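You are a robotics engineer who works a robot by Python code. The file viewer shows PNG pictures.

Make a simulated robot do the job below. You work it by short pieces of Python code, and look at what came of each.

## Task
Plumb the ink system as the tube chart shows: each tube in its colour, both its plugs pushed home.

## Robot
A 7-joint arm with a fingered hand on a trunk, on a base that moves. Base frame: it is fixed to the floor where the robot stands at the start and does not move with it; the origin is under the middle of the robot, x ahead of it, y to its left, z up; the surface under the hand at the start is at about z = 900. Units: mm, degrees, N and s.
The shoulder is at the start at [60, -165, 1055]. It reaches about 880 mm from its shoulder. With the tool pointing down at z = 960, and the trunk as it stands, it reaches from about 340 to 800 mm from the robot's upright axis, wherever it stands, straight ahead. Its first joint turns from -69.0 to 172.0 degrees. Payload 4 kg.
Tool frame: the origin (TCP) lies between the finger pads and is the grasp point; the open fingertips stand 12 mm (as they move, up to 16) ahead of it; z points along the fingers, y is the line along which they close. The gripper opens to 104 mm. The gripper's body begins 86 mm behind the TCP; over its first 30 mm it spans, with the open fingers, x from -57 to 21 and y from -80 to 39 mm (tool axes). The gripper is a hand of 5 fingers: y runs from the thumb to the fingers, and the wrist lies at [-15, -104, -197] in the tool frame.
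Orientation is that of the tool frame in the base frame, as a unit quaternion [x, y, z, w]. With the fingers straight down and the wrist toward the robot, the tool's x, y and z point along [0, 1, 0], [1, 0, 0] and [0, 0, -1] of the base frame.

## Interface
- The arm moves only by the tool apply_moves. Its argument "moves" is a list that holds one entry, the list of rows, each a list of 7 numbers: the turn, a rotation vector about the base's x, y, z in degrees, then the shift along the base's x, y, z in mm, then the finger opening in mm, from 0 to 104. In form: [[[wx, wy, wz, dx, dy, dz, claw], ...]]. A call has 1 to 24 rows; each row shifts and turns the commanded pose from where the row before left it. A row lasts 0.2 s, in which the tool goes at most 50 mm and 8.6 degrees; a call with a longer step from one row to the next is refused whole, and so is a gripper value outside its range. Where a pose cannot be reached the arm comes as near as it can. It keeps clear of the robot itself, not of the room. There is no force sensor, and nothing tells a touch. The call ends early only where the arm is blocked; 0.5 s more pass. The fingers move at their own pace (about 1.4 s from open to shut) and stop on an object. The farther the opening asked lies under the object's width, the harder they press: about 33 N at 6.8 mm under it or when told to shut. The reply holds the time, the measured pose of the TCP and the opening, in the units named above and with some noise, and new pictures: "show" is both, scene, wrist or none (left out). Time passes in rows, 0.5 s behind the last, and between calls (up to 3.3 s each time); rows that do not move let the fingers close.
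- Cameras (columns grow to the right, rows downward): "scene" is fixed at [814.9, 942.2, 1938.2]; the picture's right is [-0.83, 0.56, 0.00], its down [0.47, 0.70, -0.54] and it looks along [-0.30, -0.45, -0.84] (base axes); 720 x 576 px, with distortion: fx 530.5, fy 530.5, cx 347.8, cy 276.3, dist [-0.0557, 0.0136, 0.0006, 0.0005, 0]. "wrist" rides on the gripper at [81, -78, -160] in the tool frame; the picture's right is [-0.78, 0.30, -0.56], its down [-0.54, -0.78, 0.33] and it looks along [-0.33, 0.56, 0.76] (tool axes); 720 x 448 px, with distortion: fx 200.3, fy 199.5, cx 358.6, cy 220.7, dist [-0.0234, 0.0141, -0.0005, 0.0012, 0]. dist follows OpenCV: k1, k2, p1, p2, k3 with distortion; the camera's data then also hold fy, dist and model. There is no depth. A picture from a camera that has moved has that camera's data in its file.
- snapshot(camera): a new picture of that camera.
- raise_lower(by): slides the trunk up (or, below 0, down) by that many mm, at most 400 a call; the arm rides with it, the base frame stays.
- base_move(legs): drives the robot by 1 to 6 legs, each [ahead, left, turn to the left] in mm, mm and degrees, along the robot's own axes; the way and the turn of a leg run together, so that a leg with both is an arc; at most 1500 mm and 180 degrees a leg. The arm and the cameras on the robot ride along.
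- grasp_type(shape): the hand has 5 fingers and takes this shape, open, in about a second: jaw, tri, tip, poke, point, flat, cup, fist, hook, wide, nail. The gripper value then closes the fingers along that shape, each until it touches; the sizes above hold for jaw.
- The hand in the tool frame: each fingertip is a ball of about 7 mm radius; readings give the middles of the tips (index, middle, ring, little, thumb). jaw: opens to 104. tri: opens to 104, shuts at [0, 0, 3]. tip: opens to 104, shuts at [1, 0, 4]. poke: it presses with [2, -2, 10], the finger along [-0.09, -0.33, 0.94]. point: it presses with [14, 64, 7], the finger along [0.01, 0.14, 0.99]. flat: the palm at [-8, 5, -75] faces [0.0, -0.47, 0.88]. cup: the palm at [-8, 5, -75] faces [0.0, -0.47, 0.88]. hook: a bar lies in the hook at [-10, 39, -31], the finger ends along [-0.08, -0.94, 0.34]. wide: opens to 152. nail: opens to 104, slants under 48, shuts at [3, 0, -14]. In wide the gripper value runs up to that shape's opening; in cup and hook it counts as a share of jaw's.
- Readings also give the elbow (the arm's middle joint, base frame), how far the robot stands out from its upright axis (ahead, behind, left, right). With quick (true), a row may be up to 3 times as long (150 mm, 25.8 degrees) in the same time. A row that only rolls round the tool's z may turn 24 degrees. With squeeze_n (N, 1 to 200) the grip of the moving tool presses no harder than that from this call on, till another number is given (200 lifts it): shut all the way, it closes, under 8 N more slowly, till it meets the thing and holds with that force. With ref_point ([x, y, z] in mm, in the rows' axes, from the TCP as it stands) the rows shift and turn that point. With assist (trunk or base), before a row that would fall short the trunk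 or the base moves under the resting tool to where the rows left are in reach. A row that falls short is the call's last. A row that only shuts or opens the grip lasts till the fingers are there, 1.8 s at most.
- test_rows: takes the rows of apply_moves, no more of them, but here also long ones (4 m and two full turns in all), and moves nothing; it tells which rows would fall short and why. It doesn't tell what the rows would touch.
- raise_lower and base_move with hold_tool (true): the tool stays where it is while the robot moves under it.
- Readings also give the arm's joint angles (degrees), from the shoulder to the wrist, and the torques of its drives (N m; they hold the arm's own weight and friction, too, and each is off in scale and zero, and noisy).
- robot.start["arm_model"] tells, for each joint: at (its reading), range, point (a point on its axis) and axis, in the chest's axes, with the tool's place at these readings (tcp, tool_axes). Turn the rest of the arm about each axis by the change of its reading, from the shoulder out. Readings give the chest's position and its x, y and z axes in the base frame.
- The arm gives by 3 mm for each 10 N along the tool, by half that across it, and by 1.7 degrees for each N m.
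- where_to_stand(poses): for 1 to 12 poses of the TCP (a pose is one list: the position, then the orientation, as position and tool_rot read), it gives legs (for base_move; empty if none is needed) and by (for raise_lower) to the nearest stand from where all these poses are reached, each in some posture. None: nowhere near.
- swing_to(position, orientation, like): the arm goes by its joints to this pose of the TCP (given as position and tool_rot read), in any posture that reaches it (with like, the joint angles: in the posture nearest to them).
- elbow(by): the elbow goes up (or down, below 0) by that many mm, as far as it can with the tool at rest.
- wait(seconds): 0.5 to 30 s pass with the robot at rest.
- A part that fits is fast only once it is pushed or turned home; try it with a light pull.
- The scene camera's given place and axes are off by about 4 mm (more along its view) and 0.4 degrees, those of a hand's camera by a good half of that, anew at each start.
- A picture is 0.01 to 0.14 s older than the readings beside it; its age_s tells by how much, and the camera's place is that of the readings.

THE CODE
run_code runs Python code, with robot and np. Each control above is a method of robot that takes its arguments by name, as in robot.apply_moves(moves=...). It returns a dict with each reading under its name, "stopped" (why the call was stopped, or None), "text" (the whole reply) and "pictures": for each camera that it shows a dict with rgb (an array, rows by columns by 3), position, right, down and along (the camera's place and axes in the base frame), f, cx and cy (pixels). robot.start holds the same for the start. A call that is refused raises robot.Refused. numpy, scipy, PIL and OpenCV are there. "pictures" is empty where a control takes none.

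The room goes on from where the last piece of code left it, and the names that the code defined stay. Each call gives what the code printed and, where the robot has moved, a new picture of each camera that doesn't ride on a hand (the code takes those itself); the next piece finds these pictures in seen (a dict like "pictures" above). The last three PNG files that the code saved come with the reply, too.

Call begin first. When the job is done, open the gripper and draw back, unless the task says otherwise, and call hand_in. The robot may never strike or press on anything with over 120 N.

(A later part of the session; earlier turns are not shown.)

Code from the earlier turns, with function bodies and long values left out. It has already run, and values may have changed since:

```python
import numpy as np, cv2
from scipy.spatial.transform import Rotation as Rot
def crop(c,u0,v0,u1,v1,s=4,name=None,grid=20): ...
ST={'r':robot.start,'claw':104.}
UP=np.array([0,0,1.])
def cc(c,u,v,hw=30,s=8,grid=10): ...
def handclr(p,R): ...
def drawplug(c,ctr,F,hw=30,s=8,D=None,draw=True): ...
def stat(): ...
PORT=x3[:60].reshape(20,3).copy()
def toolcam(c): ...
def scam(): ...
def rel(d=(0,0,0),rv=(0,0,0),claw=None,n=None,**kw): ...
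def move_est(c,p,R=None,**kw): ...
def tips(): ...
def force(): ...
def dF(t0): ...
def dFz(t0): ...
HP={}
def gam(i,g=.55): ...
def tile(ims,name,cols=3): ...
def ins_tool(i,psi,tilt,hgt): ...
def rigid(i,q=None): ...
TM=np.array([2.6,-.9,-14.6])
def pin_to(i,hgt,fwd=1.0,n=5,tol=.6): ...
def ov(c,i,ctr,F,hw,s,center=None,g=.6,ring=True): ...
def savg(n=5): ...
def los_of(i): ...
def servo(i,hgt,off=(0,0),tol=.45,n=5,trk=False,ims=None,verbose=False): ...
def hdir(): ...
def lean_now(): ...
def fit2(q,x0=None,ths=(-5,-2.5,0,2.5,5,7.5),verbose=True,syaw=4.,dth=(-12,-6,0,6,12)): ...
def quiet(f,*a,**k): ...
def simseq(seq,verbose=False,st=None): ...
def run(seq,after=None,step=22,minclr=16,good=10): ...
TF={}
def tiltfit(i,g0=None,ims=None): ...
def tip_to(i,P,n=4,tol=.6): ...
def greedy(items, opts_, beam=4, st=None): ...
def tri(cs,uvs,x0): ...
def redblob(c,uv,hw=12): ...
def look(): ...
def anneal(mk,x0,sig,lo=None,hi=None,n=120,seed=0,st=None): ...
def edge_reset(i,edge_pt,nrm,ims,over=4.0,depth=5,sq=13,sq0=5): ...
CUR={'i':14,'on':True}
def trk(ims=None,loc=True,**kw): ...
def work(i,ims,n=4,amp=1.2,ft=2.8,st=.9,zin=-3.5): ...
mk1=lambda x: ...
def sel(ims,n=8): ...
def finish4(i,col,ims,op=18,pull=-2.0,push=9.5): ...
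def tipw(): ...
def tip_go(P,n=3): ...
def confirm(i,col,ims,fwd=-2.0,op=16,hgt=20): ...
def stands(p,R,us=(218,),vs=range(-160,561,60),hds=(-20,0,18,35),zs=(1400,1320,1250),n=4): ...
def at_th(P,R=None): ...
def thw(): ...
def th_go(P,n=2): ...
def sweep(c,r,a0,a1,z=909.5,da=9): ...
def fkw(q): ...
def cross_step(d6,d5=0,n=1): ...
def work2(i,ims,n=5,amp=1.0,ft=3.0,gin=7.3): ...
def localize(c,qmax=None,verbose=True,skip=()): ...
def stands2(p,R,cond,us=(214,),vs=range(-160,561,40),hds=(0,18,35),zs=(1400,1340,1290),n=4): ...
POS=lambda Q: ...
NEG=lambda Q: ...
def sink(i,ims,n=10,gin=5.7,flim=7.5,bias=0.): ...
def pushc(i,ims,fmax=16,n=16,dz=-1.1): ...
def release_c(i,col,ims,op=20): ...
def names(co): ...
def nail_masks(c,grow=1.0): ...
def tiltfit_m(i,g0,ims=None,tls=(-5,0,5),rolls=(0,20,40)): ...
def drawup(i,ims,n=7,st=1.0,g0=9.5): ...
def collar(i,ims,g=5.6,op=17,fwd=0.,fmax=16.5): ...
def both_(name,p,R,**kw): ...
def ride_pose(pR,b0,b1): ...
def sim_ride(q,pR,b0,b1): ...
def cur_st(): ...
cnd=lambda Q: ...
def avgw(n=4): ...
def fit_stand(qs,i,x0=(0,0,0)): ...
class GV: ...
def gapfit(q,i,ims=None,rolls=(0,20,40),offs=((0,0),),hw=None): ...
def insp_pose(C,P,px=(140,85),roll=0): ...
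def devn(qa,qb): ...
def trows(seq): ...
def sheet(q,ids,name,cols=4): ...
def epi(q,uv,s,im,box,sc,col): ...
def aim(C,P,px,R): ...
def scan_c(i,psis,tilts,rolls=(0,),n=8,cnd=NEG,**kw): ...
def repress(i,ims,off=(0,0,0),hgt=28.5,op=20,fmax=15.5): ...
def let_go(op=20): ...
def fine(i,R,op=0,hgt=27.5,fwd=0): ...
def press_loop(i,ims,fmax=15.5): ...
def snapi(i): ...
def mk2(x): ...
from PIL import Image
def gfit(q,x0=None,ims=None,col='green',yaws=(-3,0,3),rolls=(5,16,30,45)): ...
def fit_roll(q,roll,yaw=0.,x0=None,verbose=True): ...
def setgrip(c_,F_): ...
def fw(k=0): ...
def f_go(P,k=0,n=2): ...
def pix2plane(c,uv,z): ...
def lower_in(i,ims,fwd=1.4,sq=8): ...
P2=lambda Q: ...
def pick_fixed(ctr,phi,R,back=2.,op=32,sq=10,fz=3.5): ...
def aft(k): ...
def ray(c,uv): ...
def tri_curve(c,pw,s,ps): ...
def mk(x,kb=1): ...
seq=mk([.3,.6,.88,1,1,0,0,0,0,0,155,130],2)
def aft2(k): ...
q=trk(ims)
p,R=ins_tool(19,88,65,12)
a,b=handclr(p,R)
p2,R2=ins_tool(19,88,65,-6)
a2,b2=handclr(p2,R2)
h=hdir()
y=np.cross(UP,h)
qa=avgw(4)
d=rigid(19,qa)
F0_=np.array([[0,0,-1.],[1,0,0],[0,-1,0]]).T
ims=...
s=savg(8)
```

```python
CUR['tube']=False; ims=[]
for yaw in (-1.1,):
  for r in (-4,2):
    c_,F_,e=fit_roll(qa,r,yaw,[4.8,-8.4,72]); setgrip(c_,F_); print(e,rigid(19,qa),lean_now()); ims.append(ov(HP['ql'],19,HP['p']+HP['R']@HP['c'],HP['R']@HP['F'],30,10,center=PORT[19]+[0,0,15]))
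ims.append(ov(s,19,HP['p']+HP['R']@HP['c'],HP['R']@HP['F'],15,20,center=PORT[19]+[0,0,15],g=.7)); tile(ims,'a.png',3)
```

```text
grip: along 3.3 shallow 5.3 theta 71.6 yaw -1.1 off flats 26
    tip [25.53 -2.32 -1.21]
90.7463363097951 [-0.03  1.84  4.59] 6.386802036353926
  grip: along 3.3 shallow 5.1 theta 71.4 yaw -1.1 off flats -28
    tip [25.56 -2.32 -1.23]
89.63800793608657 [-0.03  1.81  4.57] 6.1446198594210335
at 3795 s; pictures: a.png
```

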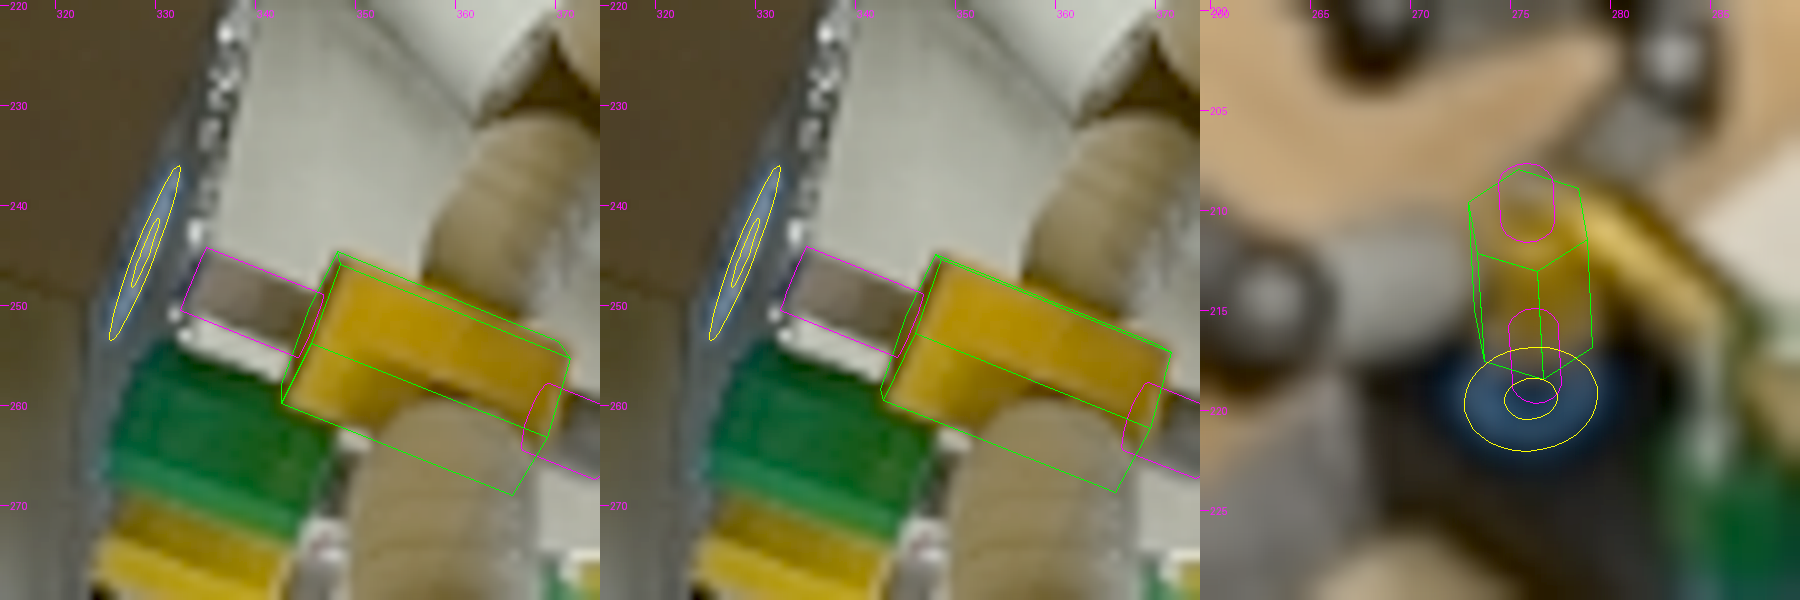

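```python
ims=[]; i=19; fwd=1.5
rel([0,0,-.8],squeeze_n=8); rel(); HP['t0']=t0=force()[0]
for k in range(11):
    d=rigid(i); f=dFz(t0); print('h %.1f y %.1f z %.1f F %.1f'%(d@h,d@y,d[2],f),dF(t0).round(1),tips())
    if d[2]<1.5: ims.append(gam(cc(HP['ql'],349,253,26,8),.55))
    if f>2.4 or d[2]<-5.5: break
    rel(-np.clip((d@y)*.5,-.5,.5)*y+np.clip((fwd-d@h)*.3,-.4,.4)*h+[0,0,-1.1])
x,e=tiltfit_m(i,9.5,ims); print(x.round(1),e); tile(ims,'a.png',4)
```

```text
h 1.0 y -0.0 z 3.9 F -0.0 [-0. -0. -0.] (7.1, [4.0, 10.4, -12.9], [2.8, -14.7, -14.6])
h 1.6 y -1.3 z 3.2 F 1.6 [-0.3  0.7  0.9] (7.1, [4.0, 10.4, -12.9], [2.8, -14.7, -14.6])
h 1.2 y -0.4 z 1.1 F 0.3 [ 0.1  0.7 -0.4] (7.1, [4.0, 10.4, -12.9], [2.8, -14.7, -14.6])
h 0.9 y -0.4 z 0.6 F 1.3 [0.2 0.7 0.6] (7.1, [4.0, 10.4, -12.9], [2.8, -14.7, -14.6])
h 1.1 y -0.2 z -0.5 F 2.4 [-0.3  0.9  1.5] (7.2, [4.0, 10.4, -12.9], [2.8, -14.7, -14.6])
[10.2 -2.8  7.1 -1.2 -0.6] 82.87703243096712
at 3799 s; pictures: scene, a.png
```

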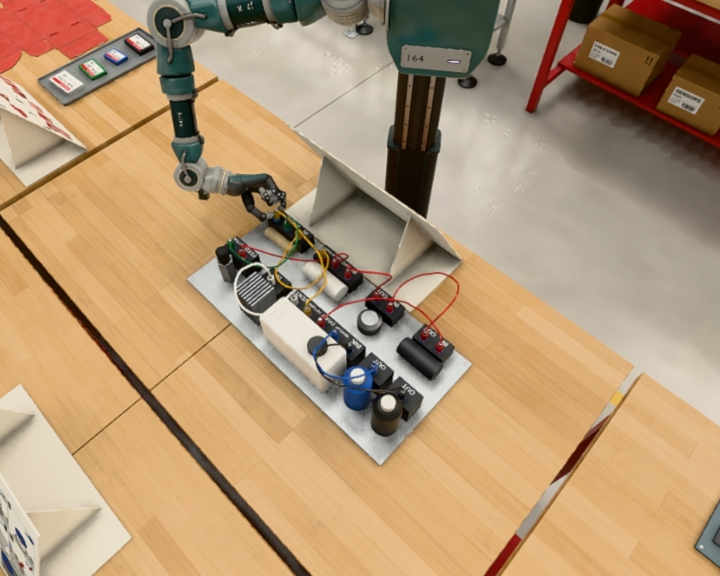

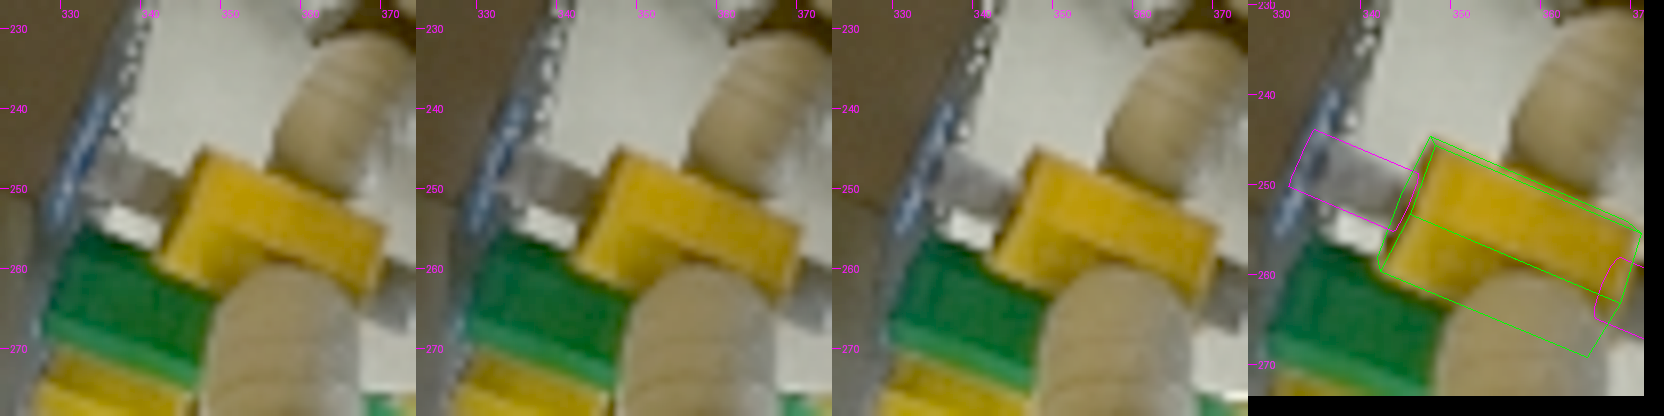

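```python
ims=[]
for k in range(4):
    rel([0,0,-1.0]); d=rigid(i); f=dFz(t0); print('h %.1f y %.1f z %.1f F %.1f'%(d@h,d@y,d[2],f),dF(t0).round(1),tips()); ims.append(gam(cc(HP['ql'],351,253,22,9),.55))
    if dF(t0)[2]>2.8: break
x,e=tiltfit_m(i,9.5,ims); print(x.round(1),e)
drawup(19,ims,n=3,g0=x[0]); x,e=tiltfit_m(19,TF[19][0],ims); print(x.round(1),e); tile(ims,'a.png',4)
```

```text
h 0.9 y -0.3 z -0.7 F 3.6 [-0.3  1.6  1.9] (7.2, [4.0, 10.4, -12.9], [2.8, -14.7, -14.6])
h -0.1 y 0.2 z -3.5 F 4.3 [0.6 1.6 2.7] (7.3, [4.0, 10.4, -12.9], [2.4, -13.6, -15.1])
h 0.7 y -0.9 z -3.6 F 5.5 [0.7 1.4 4.1] (7.3, [2.5, 9.9, -12.4], [2.4, -13.6, -15.1])
[ 8.  -3.2  6.5 60.6 -1. ] 81.75890381560222
h -0.0 y 0.5 z -2.7 F 4.8 [0.8 1.9 2.9] (7.0, [2.5, 9.9, -12.4], [2.4, -13.6, -15.1]) [ 8.8 -1.2  6.3 60.9 -0.2] 74
h -1.2 y 0.9 z -2.6 F 6.3 [-0.1  3.3  2.9] (7.0, [2.5, 9.9, -12.4], [2.4, -13.6, -15.1]) [ 8.8 -0.   2.4  0.7  0.1] 83
h -1.5 y 0.4 z -3.4 F 5.2 [0.3 2.2 2.9] (7.1, [2.5, 9.9, -12.4], [3.2, -13.8, -15.2]) [ 7.8  0.7  4.4 -1.8 -0.1] 69
[ 7.8  0.8  3.3 -1.9 -0.1] 71.10048481930932
at 3803 s; pictures: scene, a.png
```

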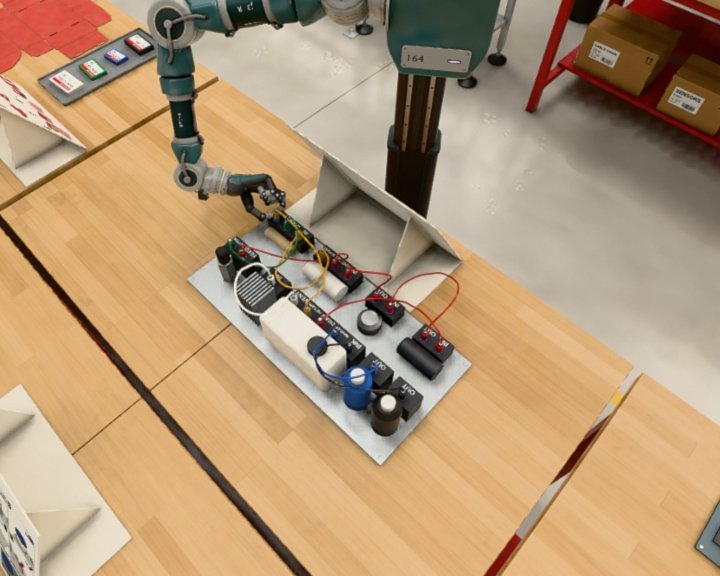

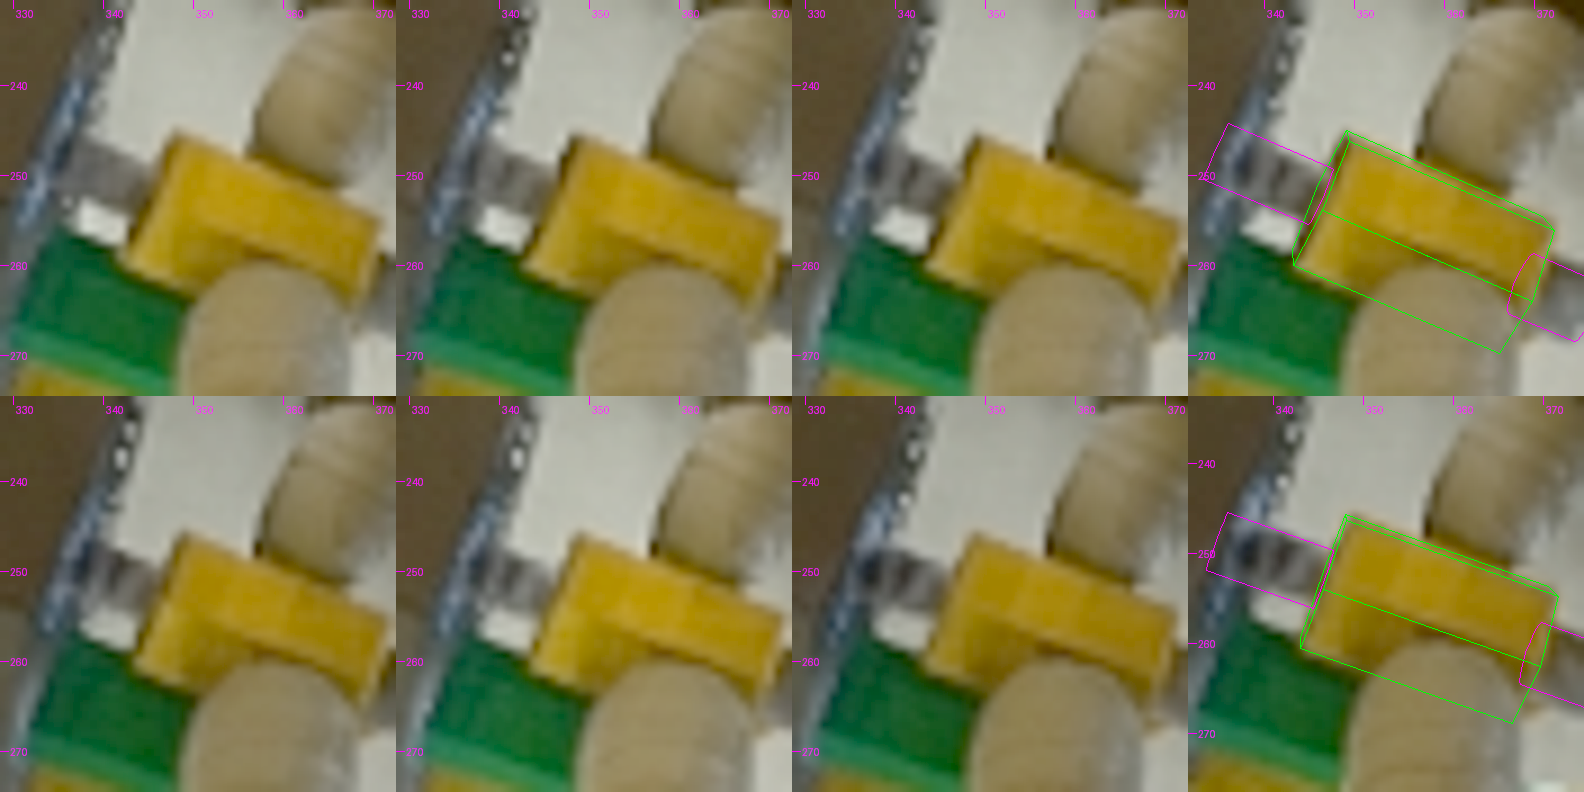

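```python
dFz_old=dFz
def dFz(t0): return float(dF(t0)[2])
ims=[]; work2(19,ims,n=1,amp=.6,ft=3.5); g=sink(19,ims,n=7,flim=6); tile(ims,'a.png',4)
```

```text
z -3.0 F 2.1 [-0.9  2.3  2.1] [ 8.2 -0.3  3.2 -1.3 -0.3] 7.1
   [0.7 1.1 2.6] 2.6 z -3.3 [ 8.2  0.3  3.1 -2.1 -0.5] 74 (7.1, [3.1, 11.0, -12.4], [2.4, -14.4, -15.5]) [-0.8 -5.2 23.2]
   [0.1 1.6 3.8] 3.8 z -3.8 [ 7.9  0.1  3.4 -1.9 -0.6] 76 (7.1, [3.1, 11.0, -12.4], [2.4, -14.4, -15.5]) [-0.7 -4.9 22.6]
   [0.4 1.7 4.1] 4.1 z -5.4 [ 6.2  1.1  4.3 -1.7 -0.4] 83 (7.1, [3.1, 11.0, -12.4], [2.4, -14.4, -15.5]) [-1.5 -4.5 21. ]
   [0.5 0.2 5. ] 5.0 z -6.0 [ 5.9 -0.7  2.9 -1.  -0.2] 76 (7.2, [3.1, 11.0, -12.4], [2.4, -14.4, -15.5]) [-1.2 -4.3 20.5]
   [-0.2  1.3  5.6] 5.6 z -6.1 [ 5.9 -0.4  3.  -1.3 -0.1] 74 (7.2, [3.1, 11.0, -12.4], [2.4, -14.4, -15.5]) [-1.3 -4.5 20.4]
   [0.1 1.6 5. ] 5.0 z -6.3 [ 5.8  0.   3.7 -1.2 -0.2] 66 (7.2, [3.1, 11.0, -12.4], [2.4, -14.4, -15.5]) [-1.3 -4.5 20.2]
   [0.7 2.3 5.3] 5.3 z -8.0 [ 4.7 -0.8  4.4 -2.2 -0.3] 84 (7.5, [2.7, 10.1, -12.9], [2.4, -14.4, -15.5]) [-1.3 -3.5 18.5]
at 3808 s; pictures: scene, a.png
```

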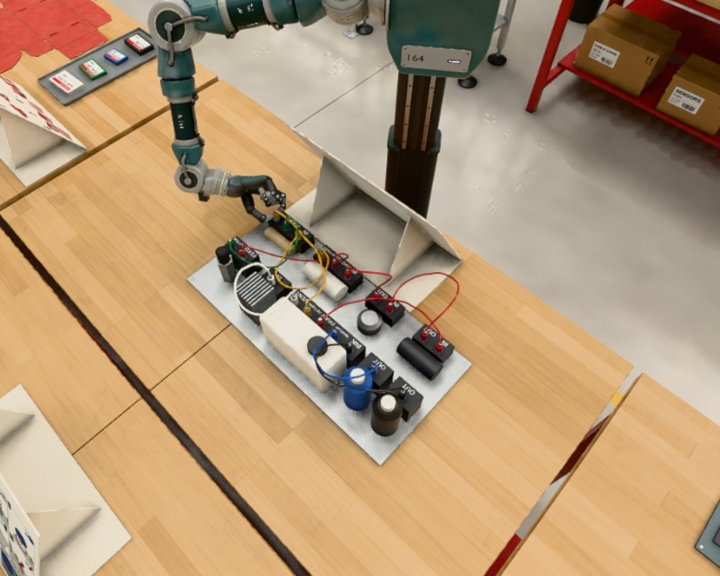

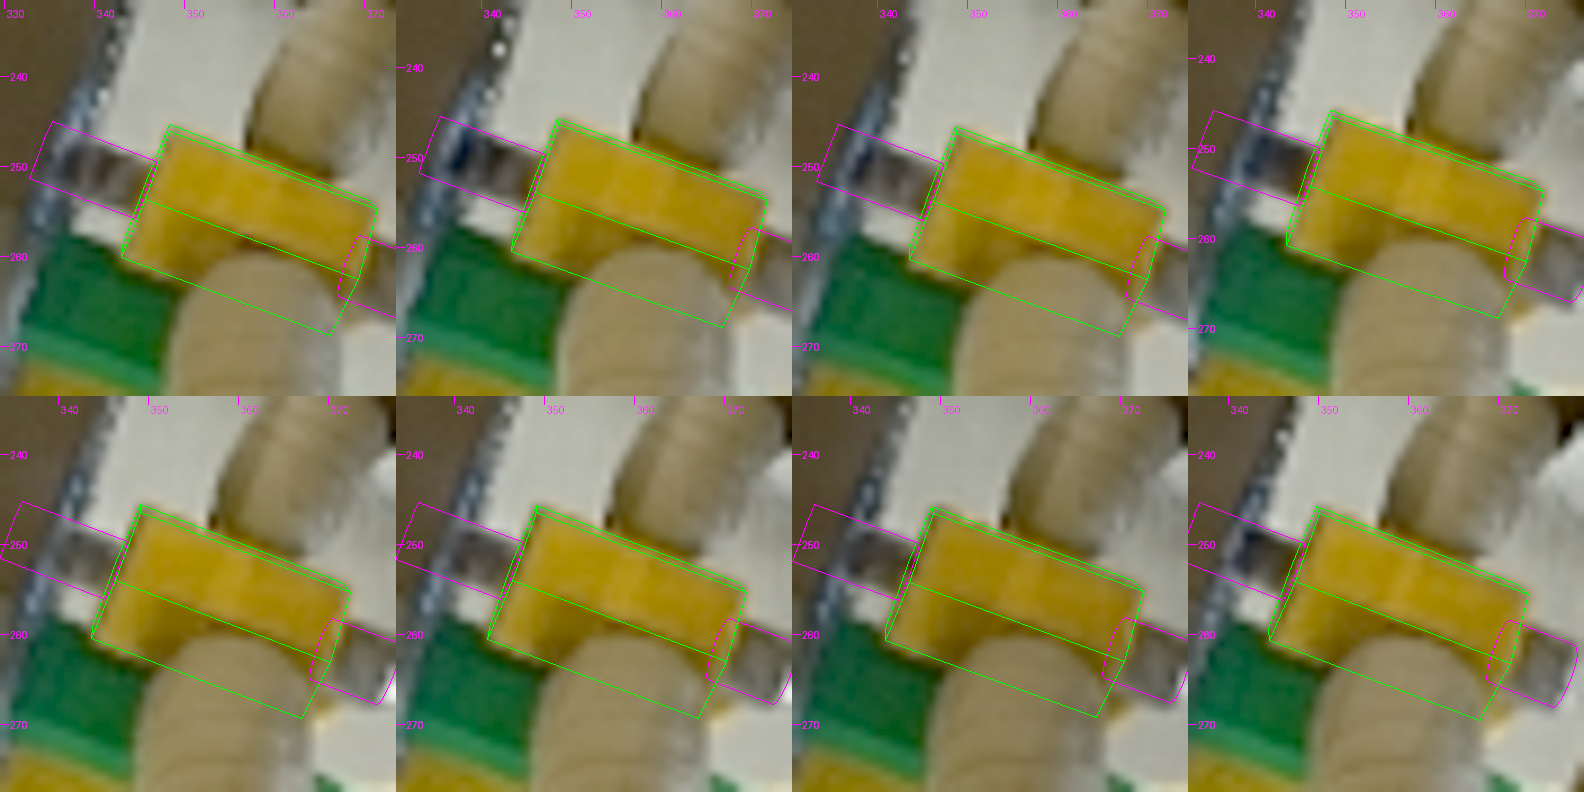

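```python
ims=[]; g=collar(19,ims,g=5.3); print(g); tile(ims,'a.png',4)
```

```text
pin [ 0.1 -0.2 31.6]
free [ 6.1  0.4  4.2  5.1 -0.6] 81
(10.2, [4.1, 11.7, -14.3], [1.9, -12.5, -15.0]) [ 0.3 -0.3  2.6]
held [ 6.5 -1.8 -0.4  1.7 -0.5] 76
  F 2.9 gap 6.5 tilt -1.6 -0.2 [-0.5 -0.7  2.9] pin [-0.3 -0.8 32.3] op 10.2 ix 4.1 th 1.9
  F 6.3 gap 6.5 tilt -2.3 1.5 [-0.6 -0.3  6.3] pin [ 0.6 -1.4 31.8] op 10.2 ix 4.1 th 1.9
  F 7.5 gap 6.8 tilt -1.8 3.6 [-0.3 -0.8  7.5] pin [-0.2 -1.1 31.4] op 10.2 ix 4.1 th 0.1
  F 8.1 gap 6.1 tilt -2.3 2.9 [ 0.8 -0.7  8.1] pin [ 0.1 -1.2 29.8] op 10.2 ix 4.1 th 0.1
  F 8.3 gap 5.5 tilt -2.0 4.2 [ 1.7 -1.   8.3] pin [-0.3 -1.3 29.5] op 9.6 ix 2.7 th 0.1
  F 13.0 gap 5.9 tilt -1.6 3.6 [ 2.1 -0.6 13. ] pin [-0.6 -1.3 29.6] op 9.6 ix 2.7 th 0.1
  F 8.5 gap 5.3 tilt -0.5 7.2 [0.5 0.6 8.5] pin [-0.6 -1.3 27.4] op 9.4 ix 2.7 th 3.1
  F 9.0 gap 5.4 tilt -0.6 6.3 [ 1.2 -0.9  9. ] pin [-0.6 -0.8 26.7] op 9.4 ix 2.7 th 3.1
  F 8.3 gap 4.9 tilt -0.6 6.6 [0.2 0.5 8.3] pin [-1.  -2.  24.3] op 9.4 ix 2.7 th 3.1
  F 9.3 gap 5.9 tilt -1.9 4.7 [ 0.7 -0.5  9.3] pin [ 0.5 -2.2 24.8] op 9.4 ix 2.7 th 3.1
  F 8.6 gap 5.5 tilt -1.3 6.0 [1.4 0.5 8.6] pin [ 0.  -2.9 23.4] op 9.4 ix 2.7 th 3.1
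  F 9.0 gap 5.0 tilt -1.6 5.8 [ 1.3 -0.8  9. ] pin [-0.4 -1.5 21.1] op 9.5 ix 2.7 th 3.1
  F 9.7 gap 5.5 tilt -0.8 4.0 [1.8 0.3 9.7] pin [-0.4 -2.4 20.8] op 9.5 ix 2.7 th 3.1
  F 9.1 gap 5.3 tilt -2.0 5.7 [ 0.6 -1.6  9.1] pin [ 0.7 -1.9 19.2] op 9.5 ix 2.7 th 3.1
  F 9.6 gap 4.4 tilt -1.5 4.0 [ 1.5 -0.8  9.6] pin [-0.5 -1.9 17.1] op 9.4 ix 2.7 th 2.1
  F 8.7 gap 4.7 tilt -2.4 3.2 [0.7 0.5 8.7] pin [ 0.6 -2.3 16.4] op 9.4 ix 2.7 th 2.1
4.704937570850478
at 3822 s; pictures: scene, a.png
```

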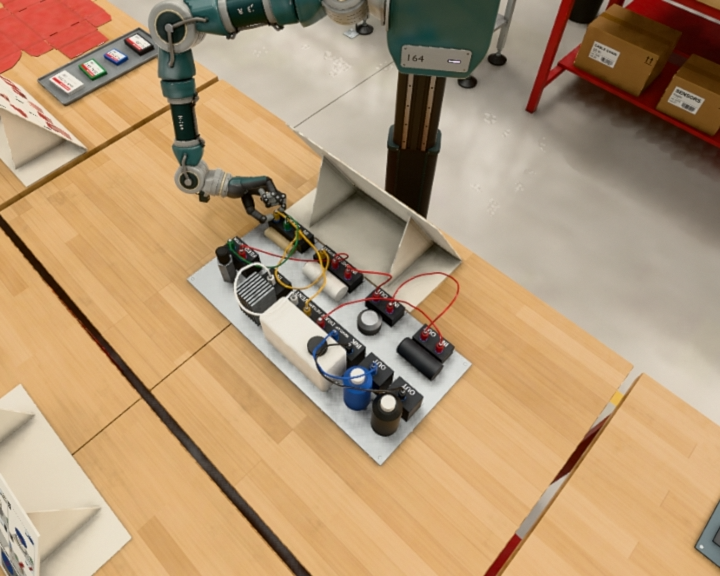

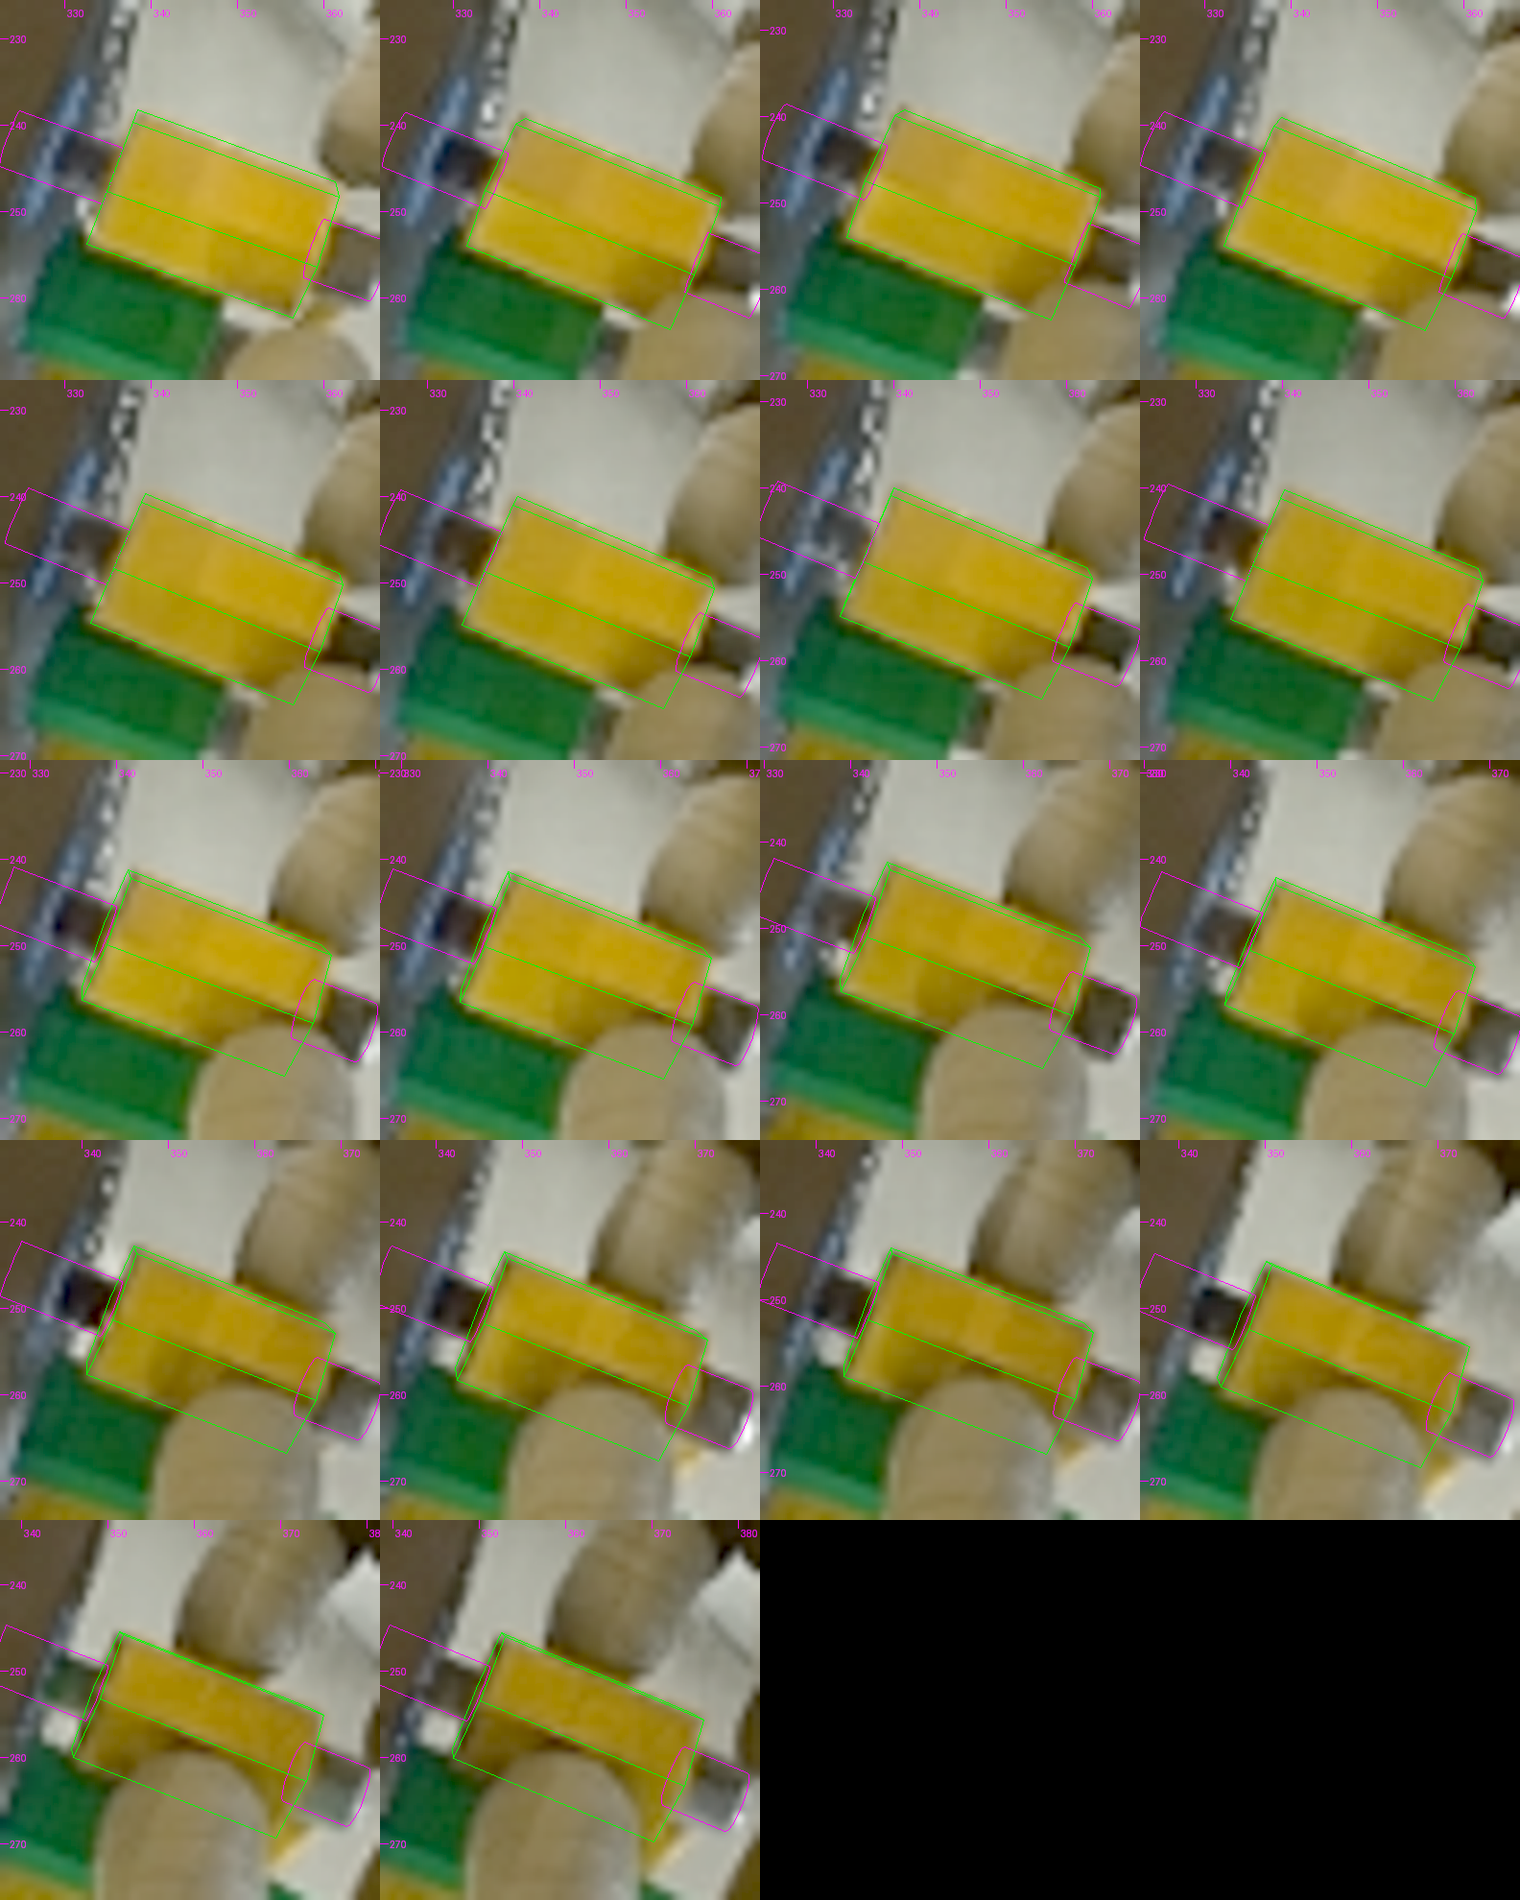

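```python
ims=[]; rel([0,0,2.5]); rel(claw=17,n=2); rel(); rel([0,0,12]); quiet(pin_to,19,33.6,0.); print('pin',(HP['p']+HP['R']@TM-PORT[19]).round(1)); x,e=tiltfit_m(19,5.5,ims); print('free',x.round(1),round(e))
HP['t0']=t0=force()[0]; rel(claw=0,squeeze_n=10); rel(n=2); print(tips(),dF(t0).round(1)); rigid(19); x,e=tiltfit_m(19,x[0],ims); print('held',x.round(1),round(e)); ims.append(gam(cc(HP['ql'],355,255,25,8),.6)); tile(ims,'a.png',4)
```

```text
pin [ 0.4 -0.7 33.9]
free [ 5.6  0.3  2.3 46.1 -0.2] 78
(5.5, [5.5, 9.1, -13.0], [2.4, -12.0, -15.2]) [-2.3  0.6  3.9]
held [ 6.1 -1.7 -1.5  4.4 -0.3] 73
at 3830 s; pictures: scene, a.png
```

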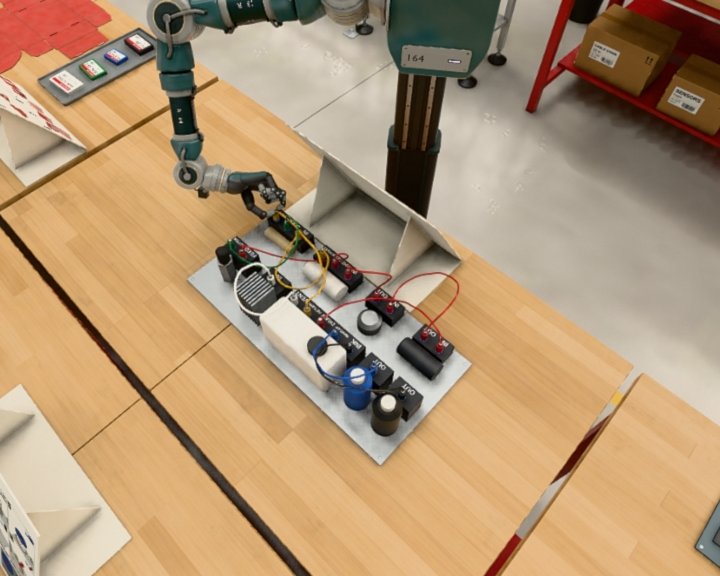

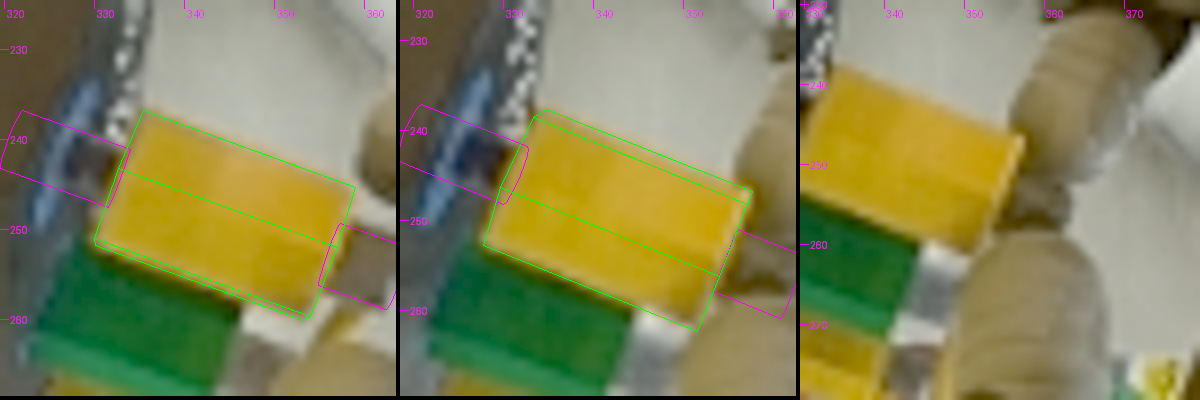

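```python
ims=[]; rel([-.5,0,0],squeeze_n=12); rigid(19); x,e=tiltfit(19); print(x.round(1),dF(t0).round(1)); g=pushc(19,ims,fmax=16.5,n=12); tile(ims,'a.png',4)
```

```text
[5.4 0.5 1.  3.8 0.2] [-3.5  0.5  6.2]
  F 9.8 gap 5.0 tilt 2.5 0.5 [-4.3  0.7  9.8] pin [-2.2  0.9 35.3] op 4.5 ix 5.9 th 3.2
  F 11.4 gap 5.3 tilt 3.0 -3.7 [-4.5  0.  11.4] pin [-3.3  0.7 34.8] op 4.5 ix 5.9 th 3.2
  F 12.8 gap 5.0 tilt 3.2 -1.7 [-3.6 -0.5 12.8] pin [-3.4  1.3 34.4] op 4.6 ix 5.9 th 3.1
  F 13.8 gap 5.0 tilt 4.1 -1.4 [-4.8  0.3 13.8] pin [-3.5  1.2 34.4] op 4.8 ix 5.9 th 3.1
  F 16.5 gap 5.0 tilt 3.5 -2.1 [-4.7  0.4 16.5] pin [-3.6  1.8 33.6] op 5.3 ix 5.9 th 1.8
at 3833 s; pictures: scene, a.png
```

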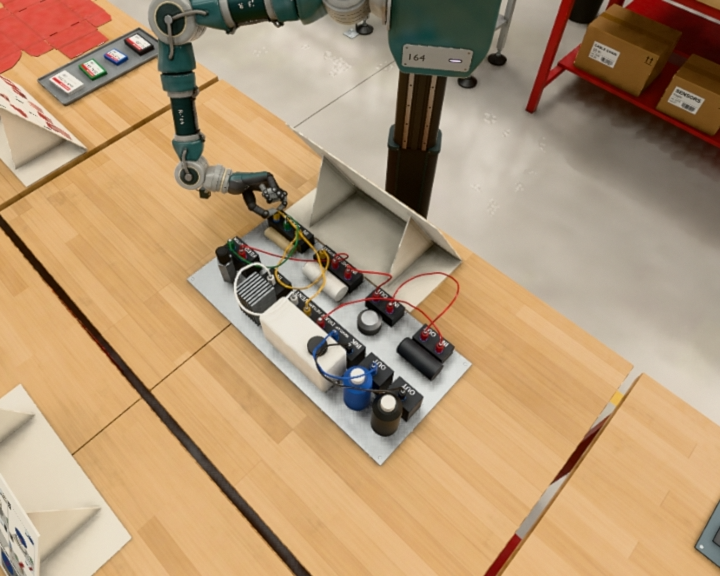

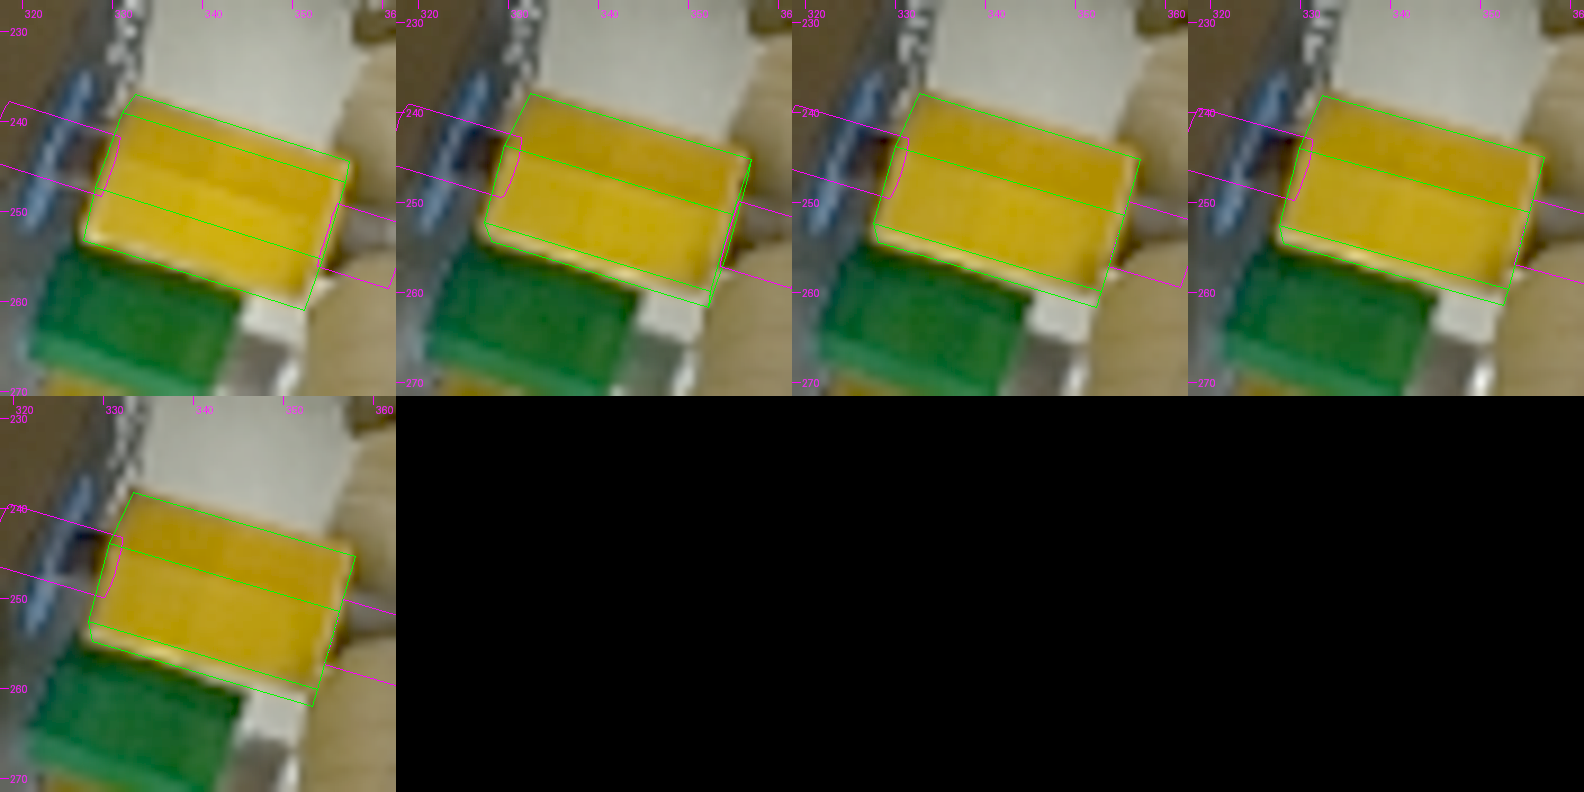

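```python
ims=[]; pe=HP['pe']; l=los_of(19); print(pe,l)
def st19(tag=''):
    rigid(19); x,e=tiltfit(19,ims=ims); F=dF(t0); print(tag,'gap %.1f tilt %.1f %.1f'%tuple(x[:3]),round(e),F.round(1),'pin',(HP['p']+HP['R']@TM-PORT[19]).round(1),tips()); return x,F
rel([0,0,3]); x,F=st19('up')
for k in range(6):
    rel(-np.clip(x[1]*.35,-1.1,1.1)*pe-np.clip(x[2]*.1,-.4,.4)*l); x,F=st19('fix')
    if abs(x[1])<1 or x[0]<3: break
tile(ims,'a.png',4)
```

```text
[-0.93 -0.38  0.  ] [-0.38  0.93  0.  ]
up gap 5.2 tilt 3.5 -4.2 74 [-4.8  0.1  9.5] pin [-3.2  0.8 34. ] (4.7, [5.9, 9.0, -12.8], [1.8, -9.2, -16.8])
fix gap 4.7 tilt 3.6 -1.2 63 [-5.3 -0.6 10.7] pin [-3.   2.3 34.2] (4.7, [5.9, 9.0, -12.8], [2.3, -9.0, -16.1])
fix gap 4.7 tilt 3.9 -0.7 60 [-6.5  0.  10.6] pin [-3.   2.3 34.2] (4.7, [5.9, 9.0, -12.8], [2.3, -9.0, -16.1])
fix gap 3.3 tilt 1.1 -1.8 62 [-4.9 -0.5  9.4] pin [-1.1  1.8 33.3] (4.8, [5.9, 9.0, -12.8], [2.3, -9.0, -16.1])
fix gap 4.4 tilt -0.0 -0.5 62 [-4.7 -1.1 10.2] pin [-0.6  2.8 34.3] (4.8, [5.9, 9.0, -12.8], [2.3, -9.0, -16.1])
at 3835 s; pictures: scene, a.png
```

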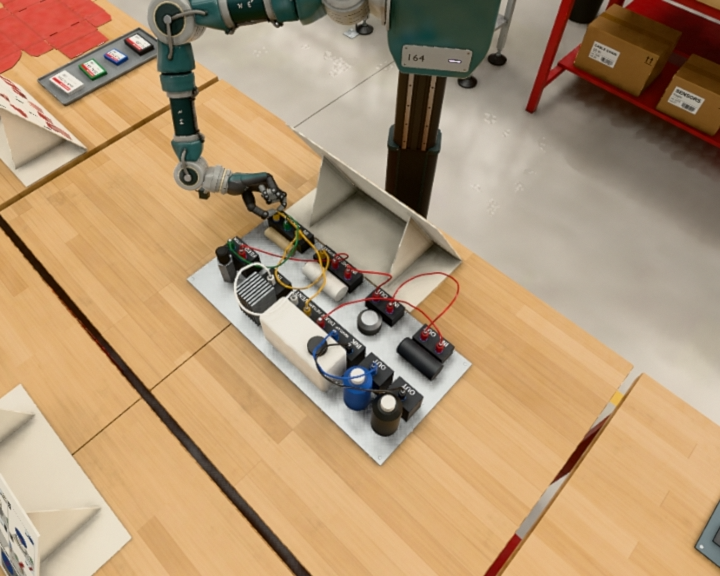

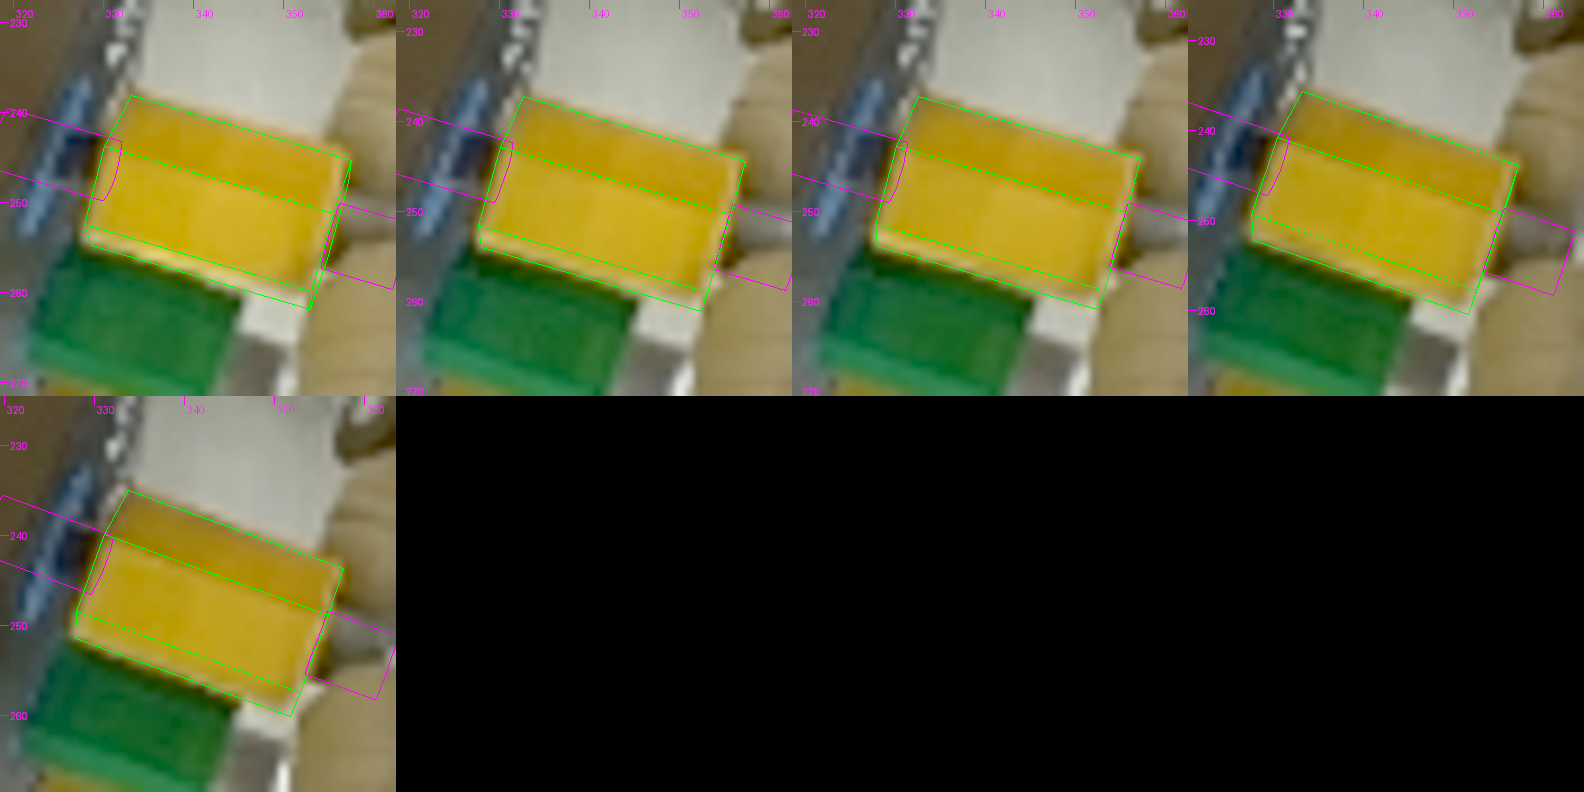

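```python
ims=[]
for k in range(10):
    rel(-np.clip(x[1]*.2,-.6,.6)*pe-np.clip((F@l)*-.1,-.3,.3)*l*0+[0,0,-1.1]); x,F=st19()
    if (x[0]<1.0 and F[2]>14) or F[2]>18 or ST['r']['fingertips'][0][0]>7.8 or ST['r']['opening']<2: break
tile(ims,'a.png',4)
```

```text
gap 4.6 tilt 0.3 -1.6 72 [-4.8 -0.6  9.6] pin [-0.7  2.8 34.3] (4.8, [5.9, 9.0, -12.8], [2.3, -9.0, -16.1])
 gap 4.5 tilt -0.0 -1.5 69 [-5.9 -0.4 12.4] pin [-0.4  3.1 34.1] (4.8, [5.9, 9.0, -12.8], [3.3, -8.6, -18.0])
 gap 1.9 tilt -2.2 -0.8 79 [-4.8 -0.2  9.7] pin [ 1.5  3.9 31.7] (4.9, [5.9, 9.0, -12.8], [3.3, -8.6, -18.0])
 gap 1.4 tilt -0.2 -0.1 62 [-4.2 -0.3 10.7] pin [-0.5  4.7 31. ] (4.9, [5.9, 9.0, -12.8], [2.8, -7.8, -17.8])
 gap 1.1 tilt -0.4 0.5 65 [-5.1  0.2 14.7] pin [-0.5  4.6 30.7] (4.9, [5.9, 9.0, -12.8], [2.8, -7.8, -17.8])
 gap -0.1 tilt 1.2 -1.3 60 [-5.  -0.3 18. ] pin [-0.4  3.  29.3] (4.9, [5.9, 9.0, -12.8], [2.8, -7.8, -17.8])
at 3838 s; pictures: scene, a.png
```

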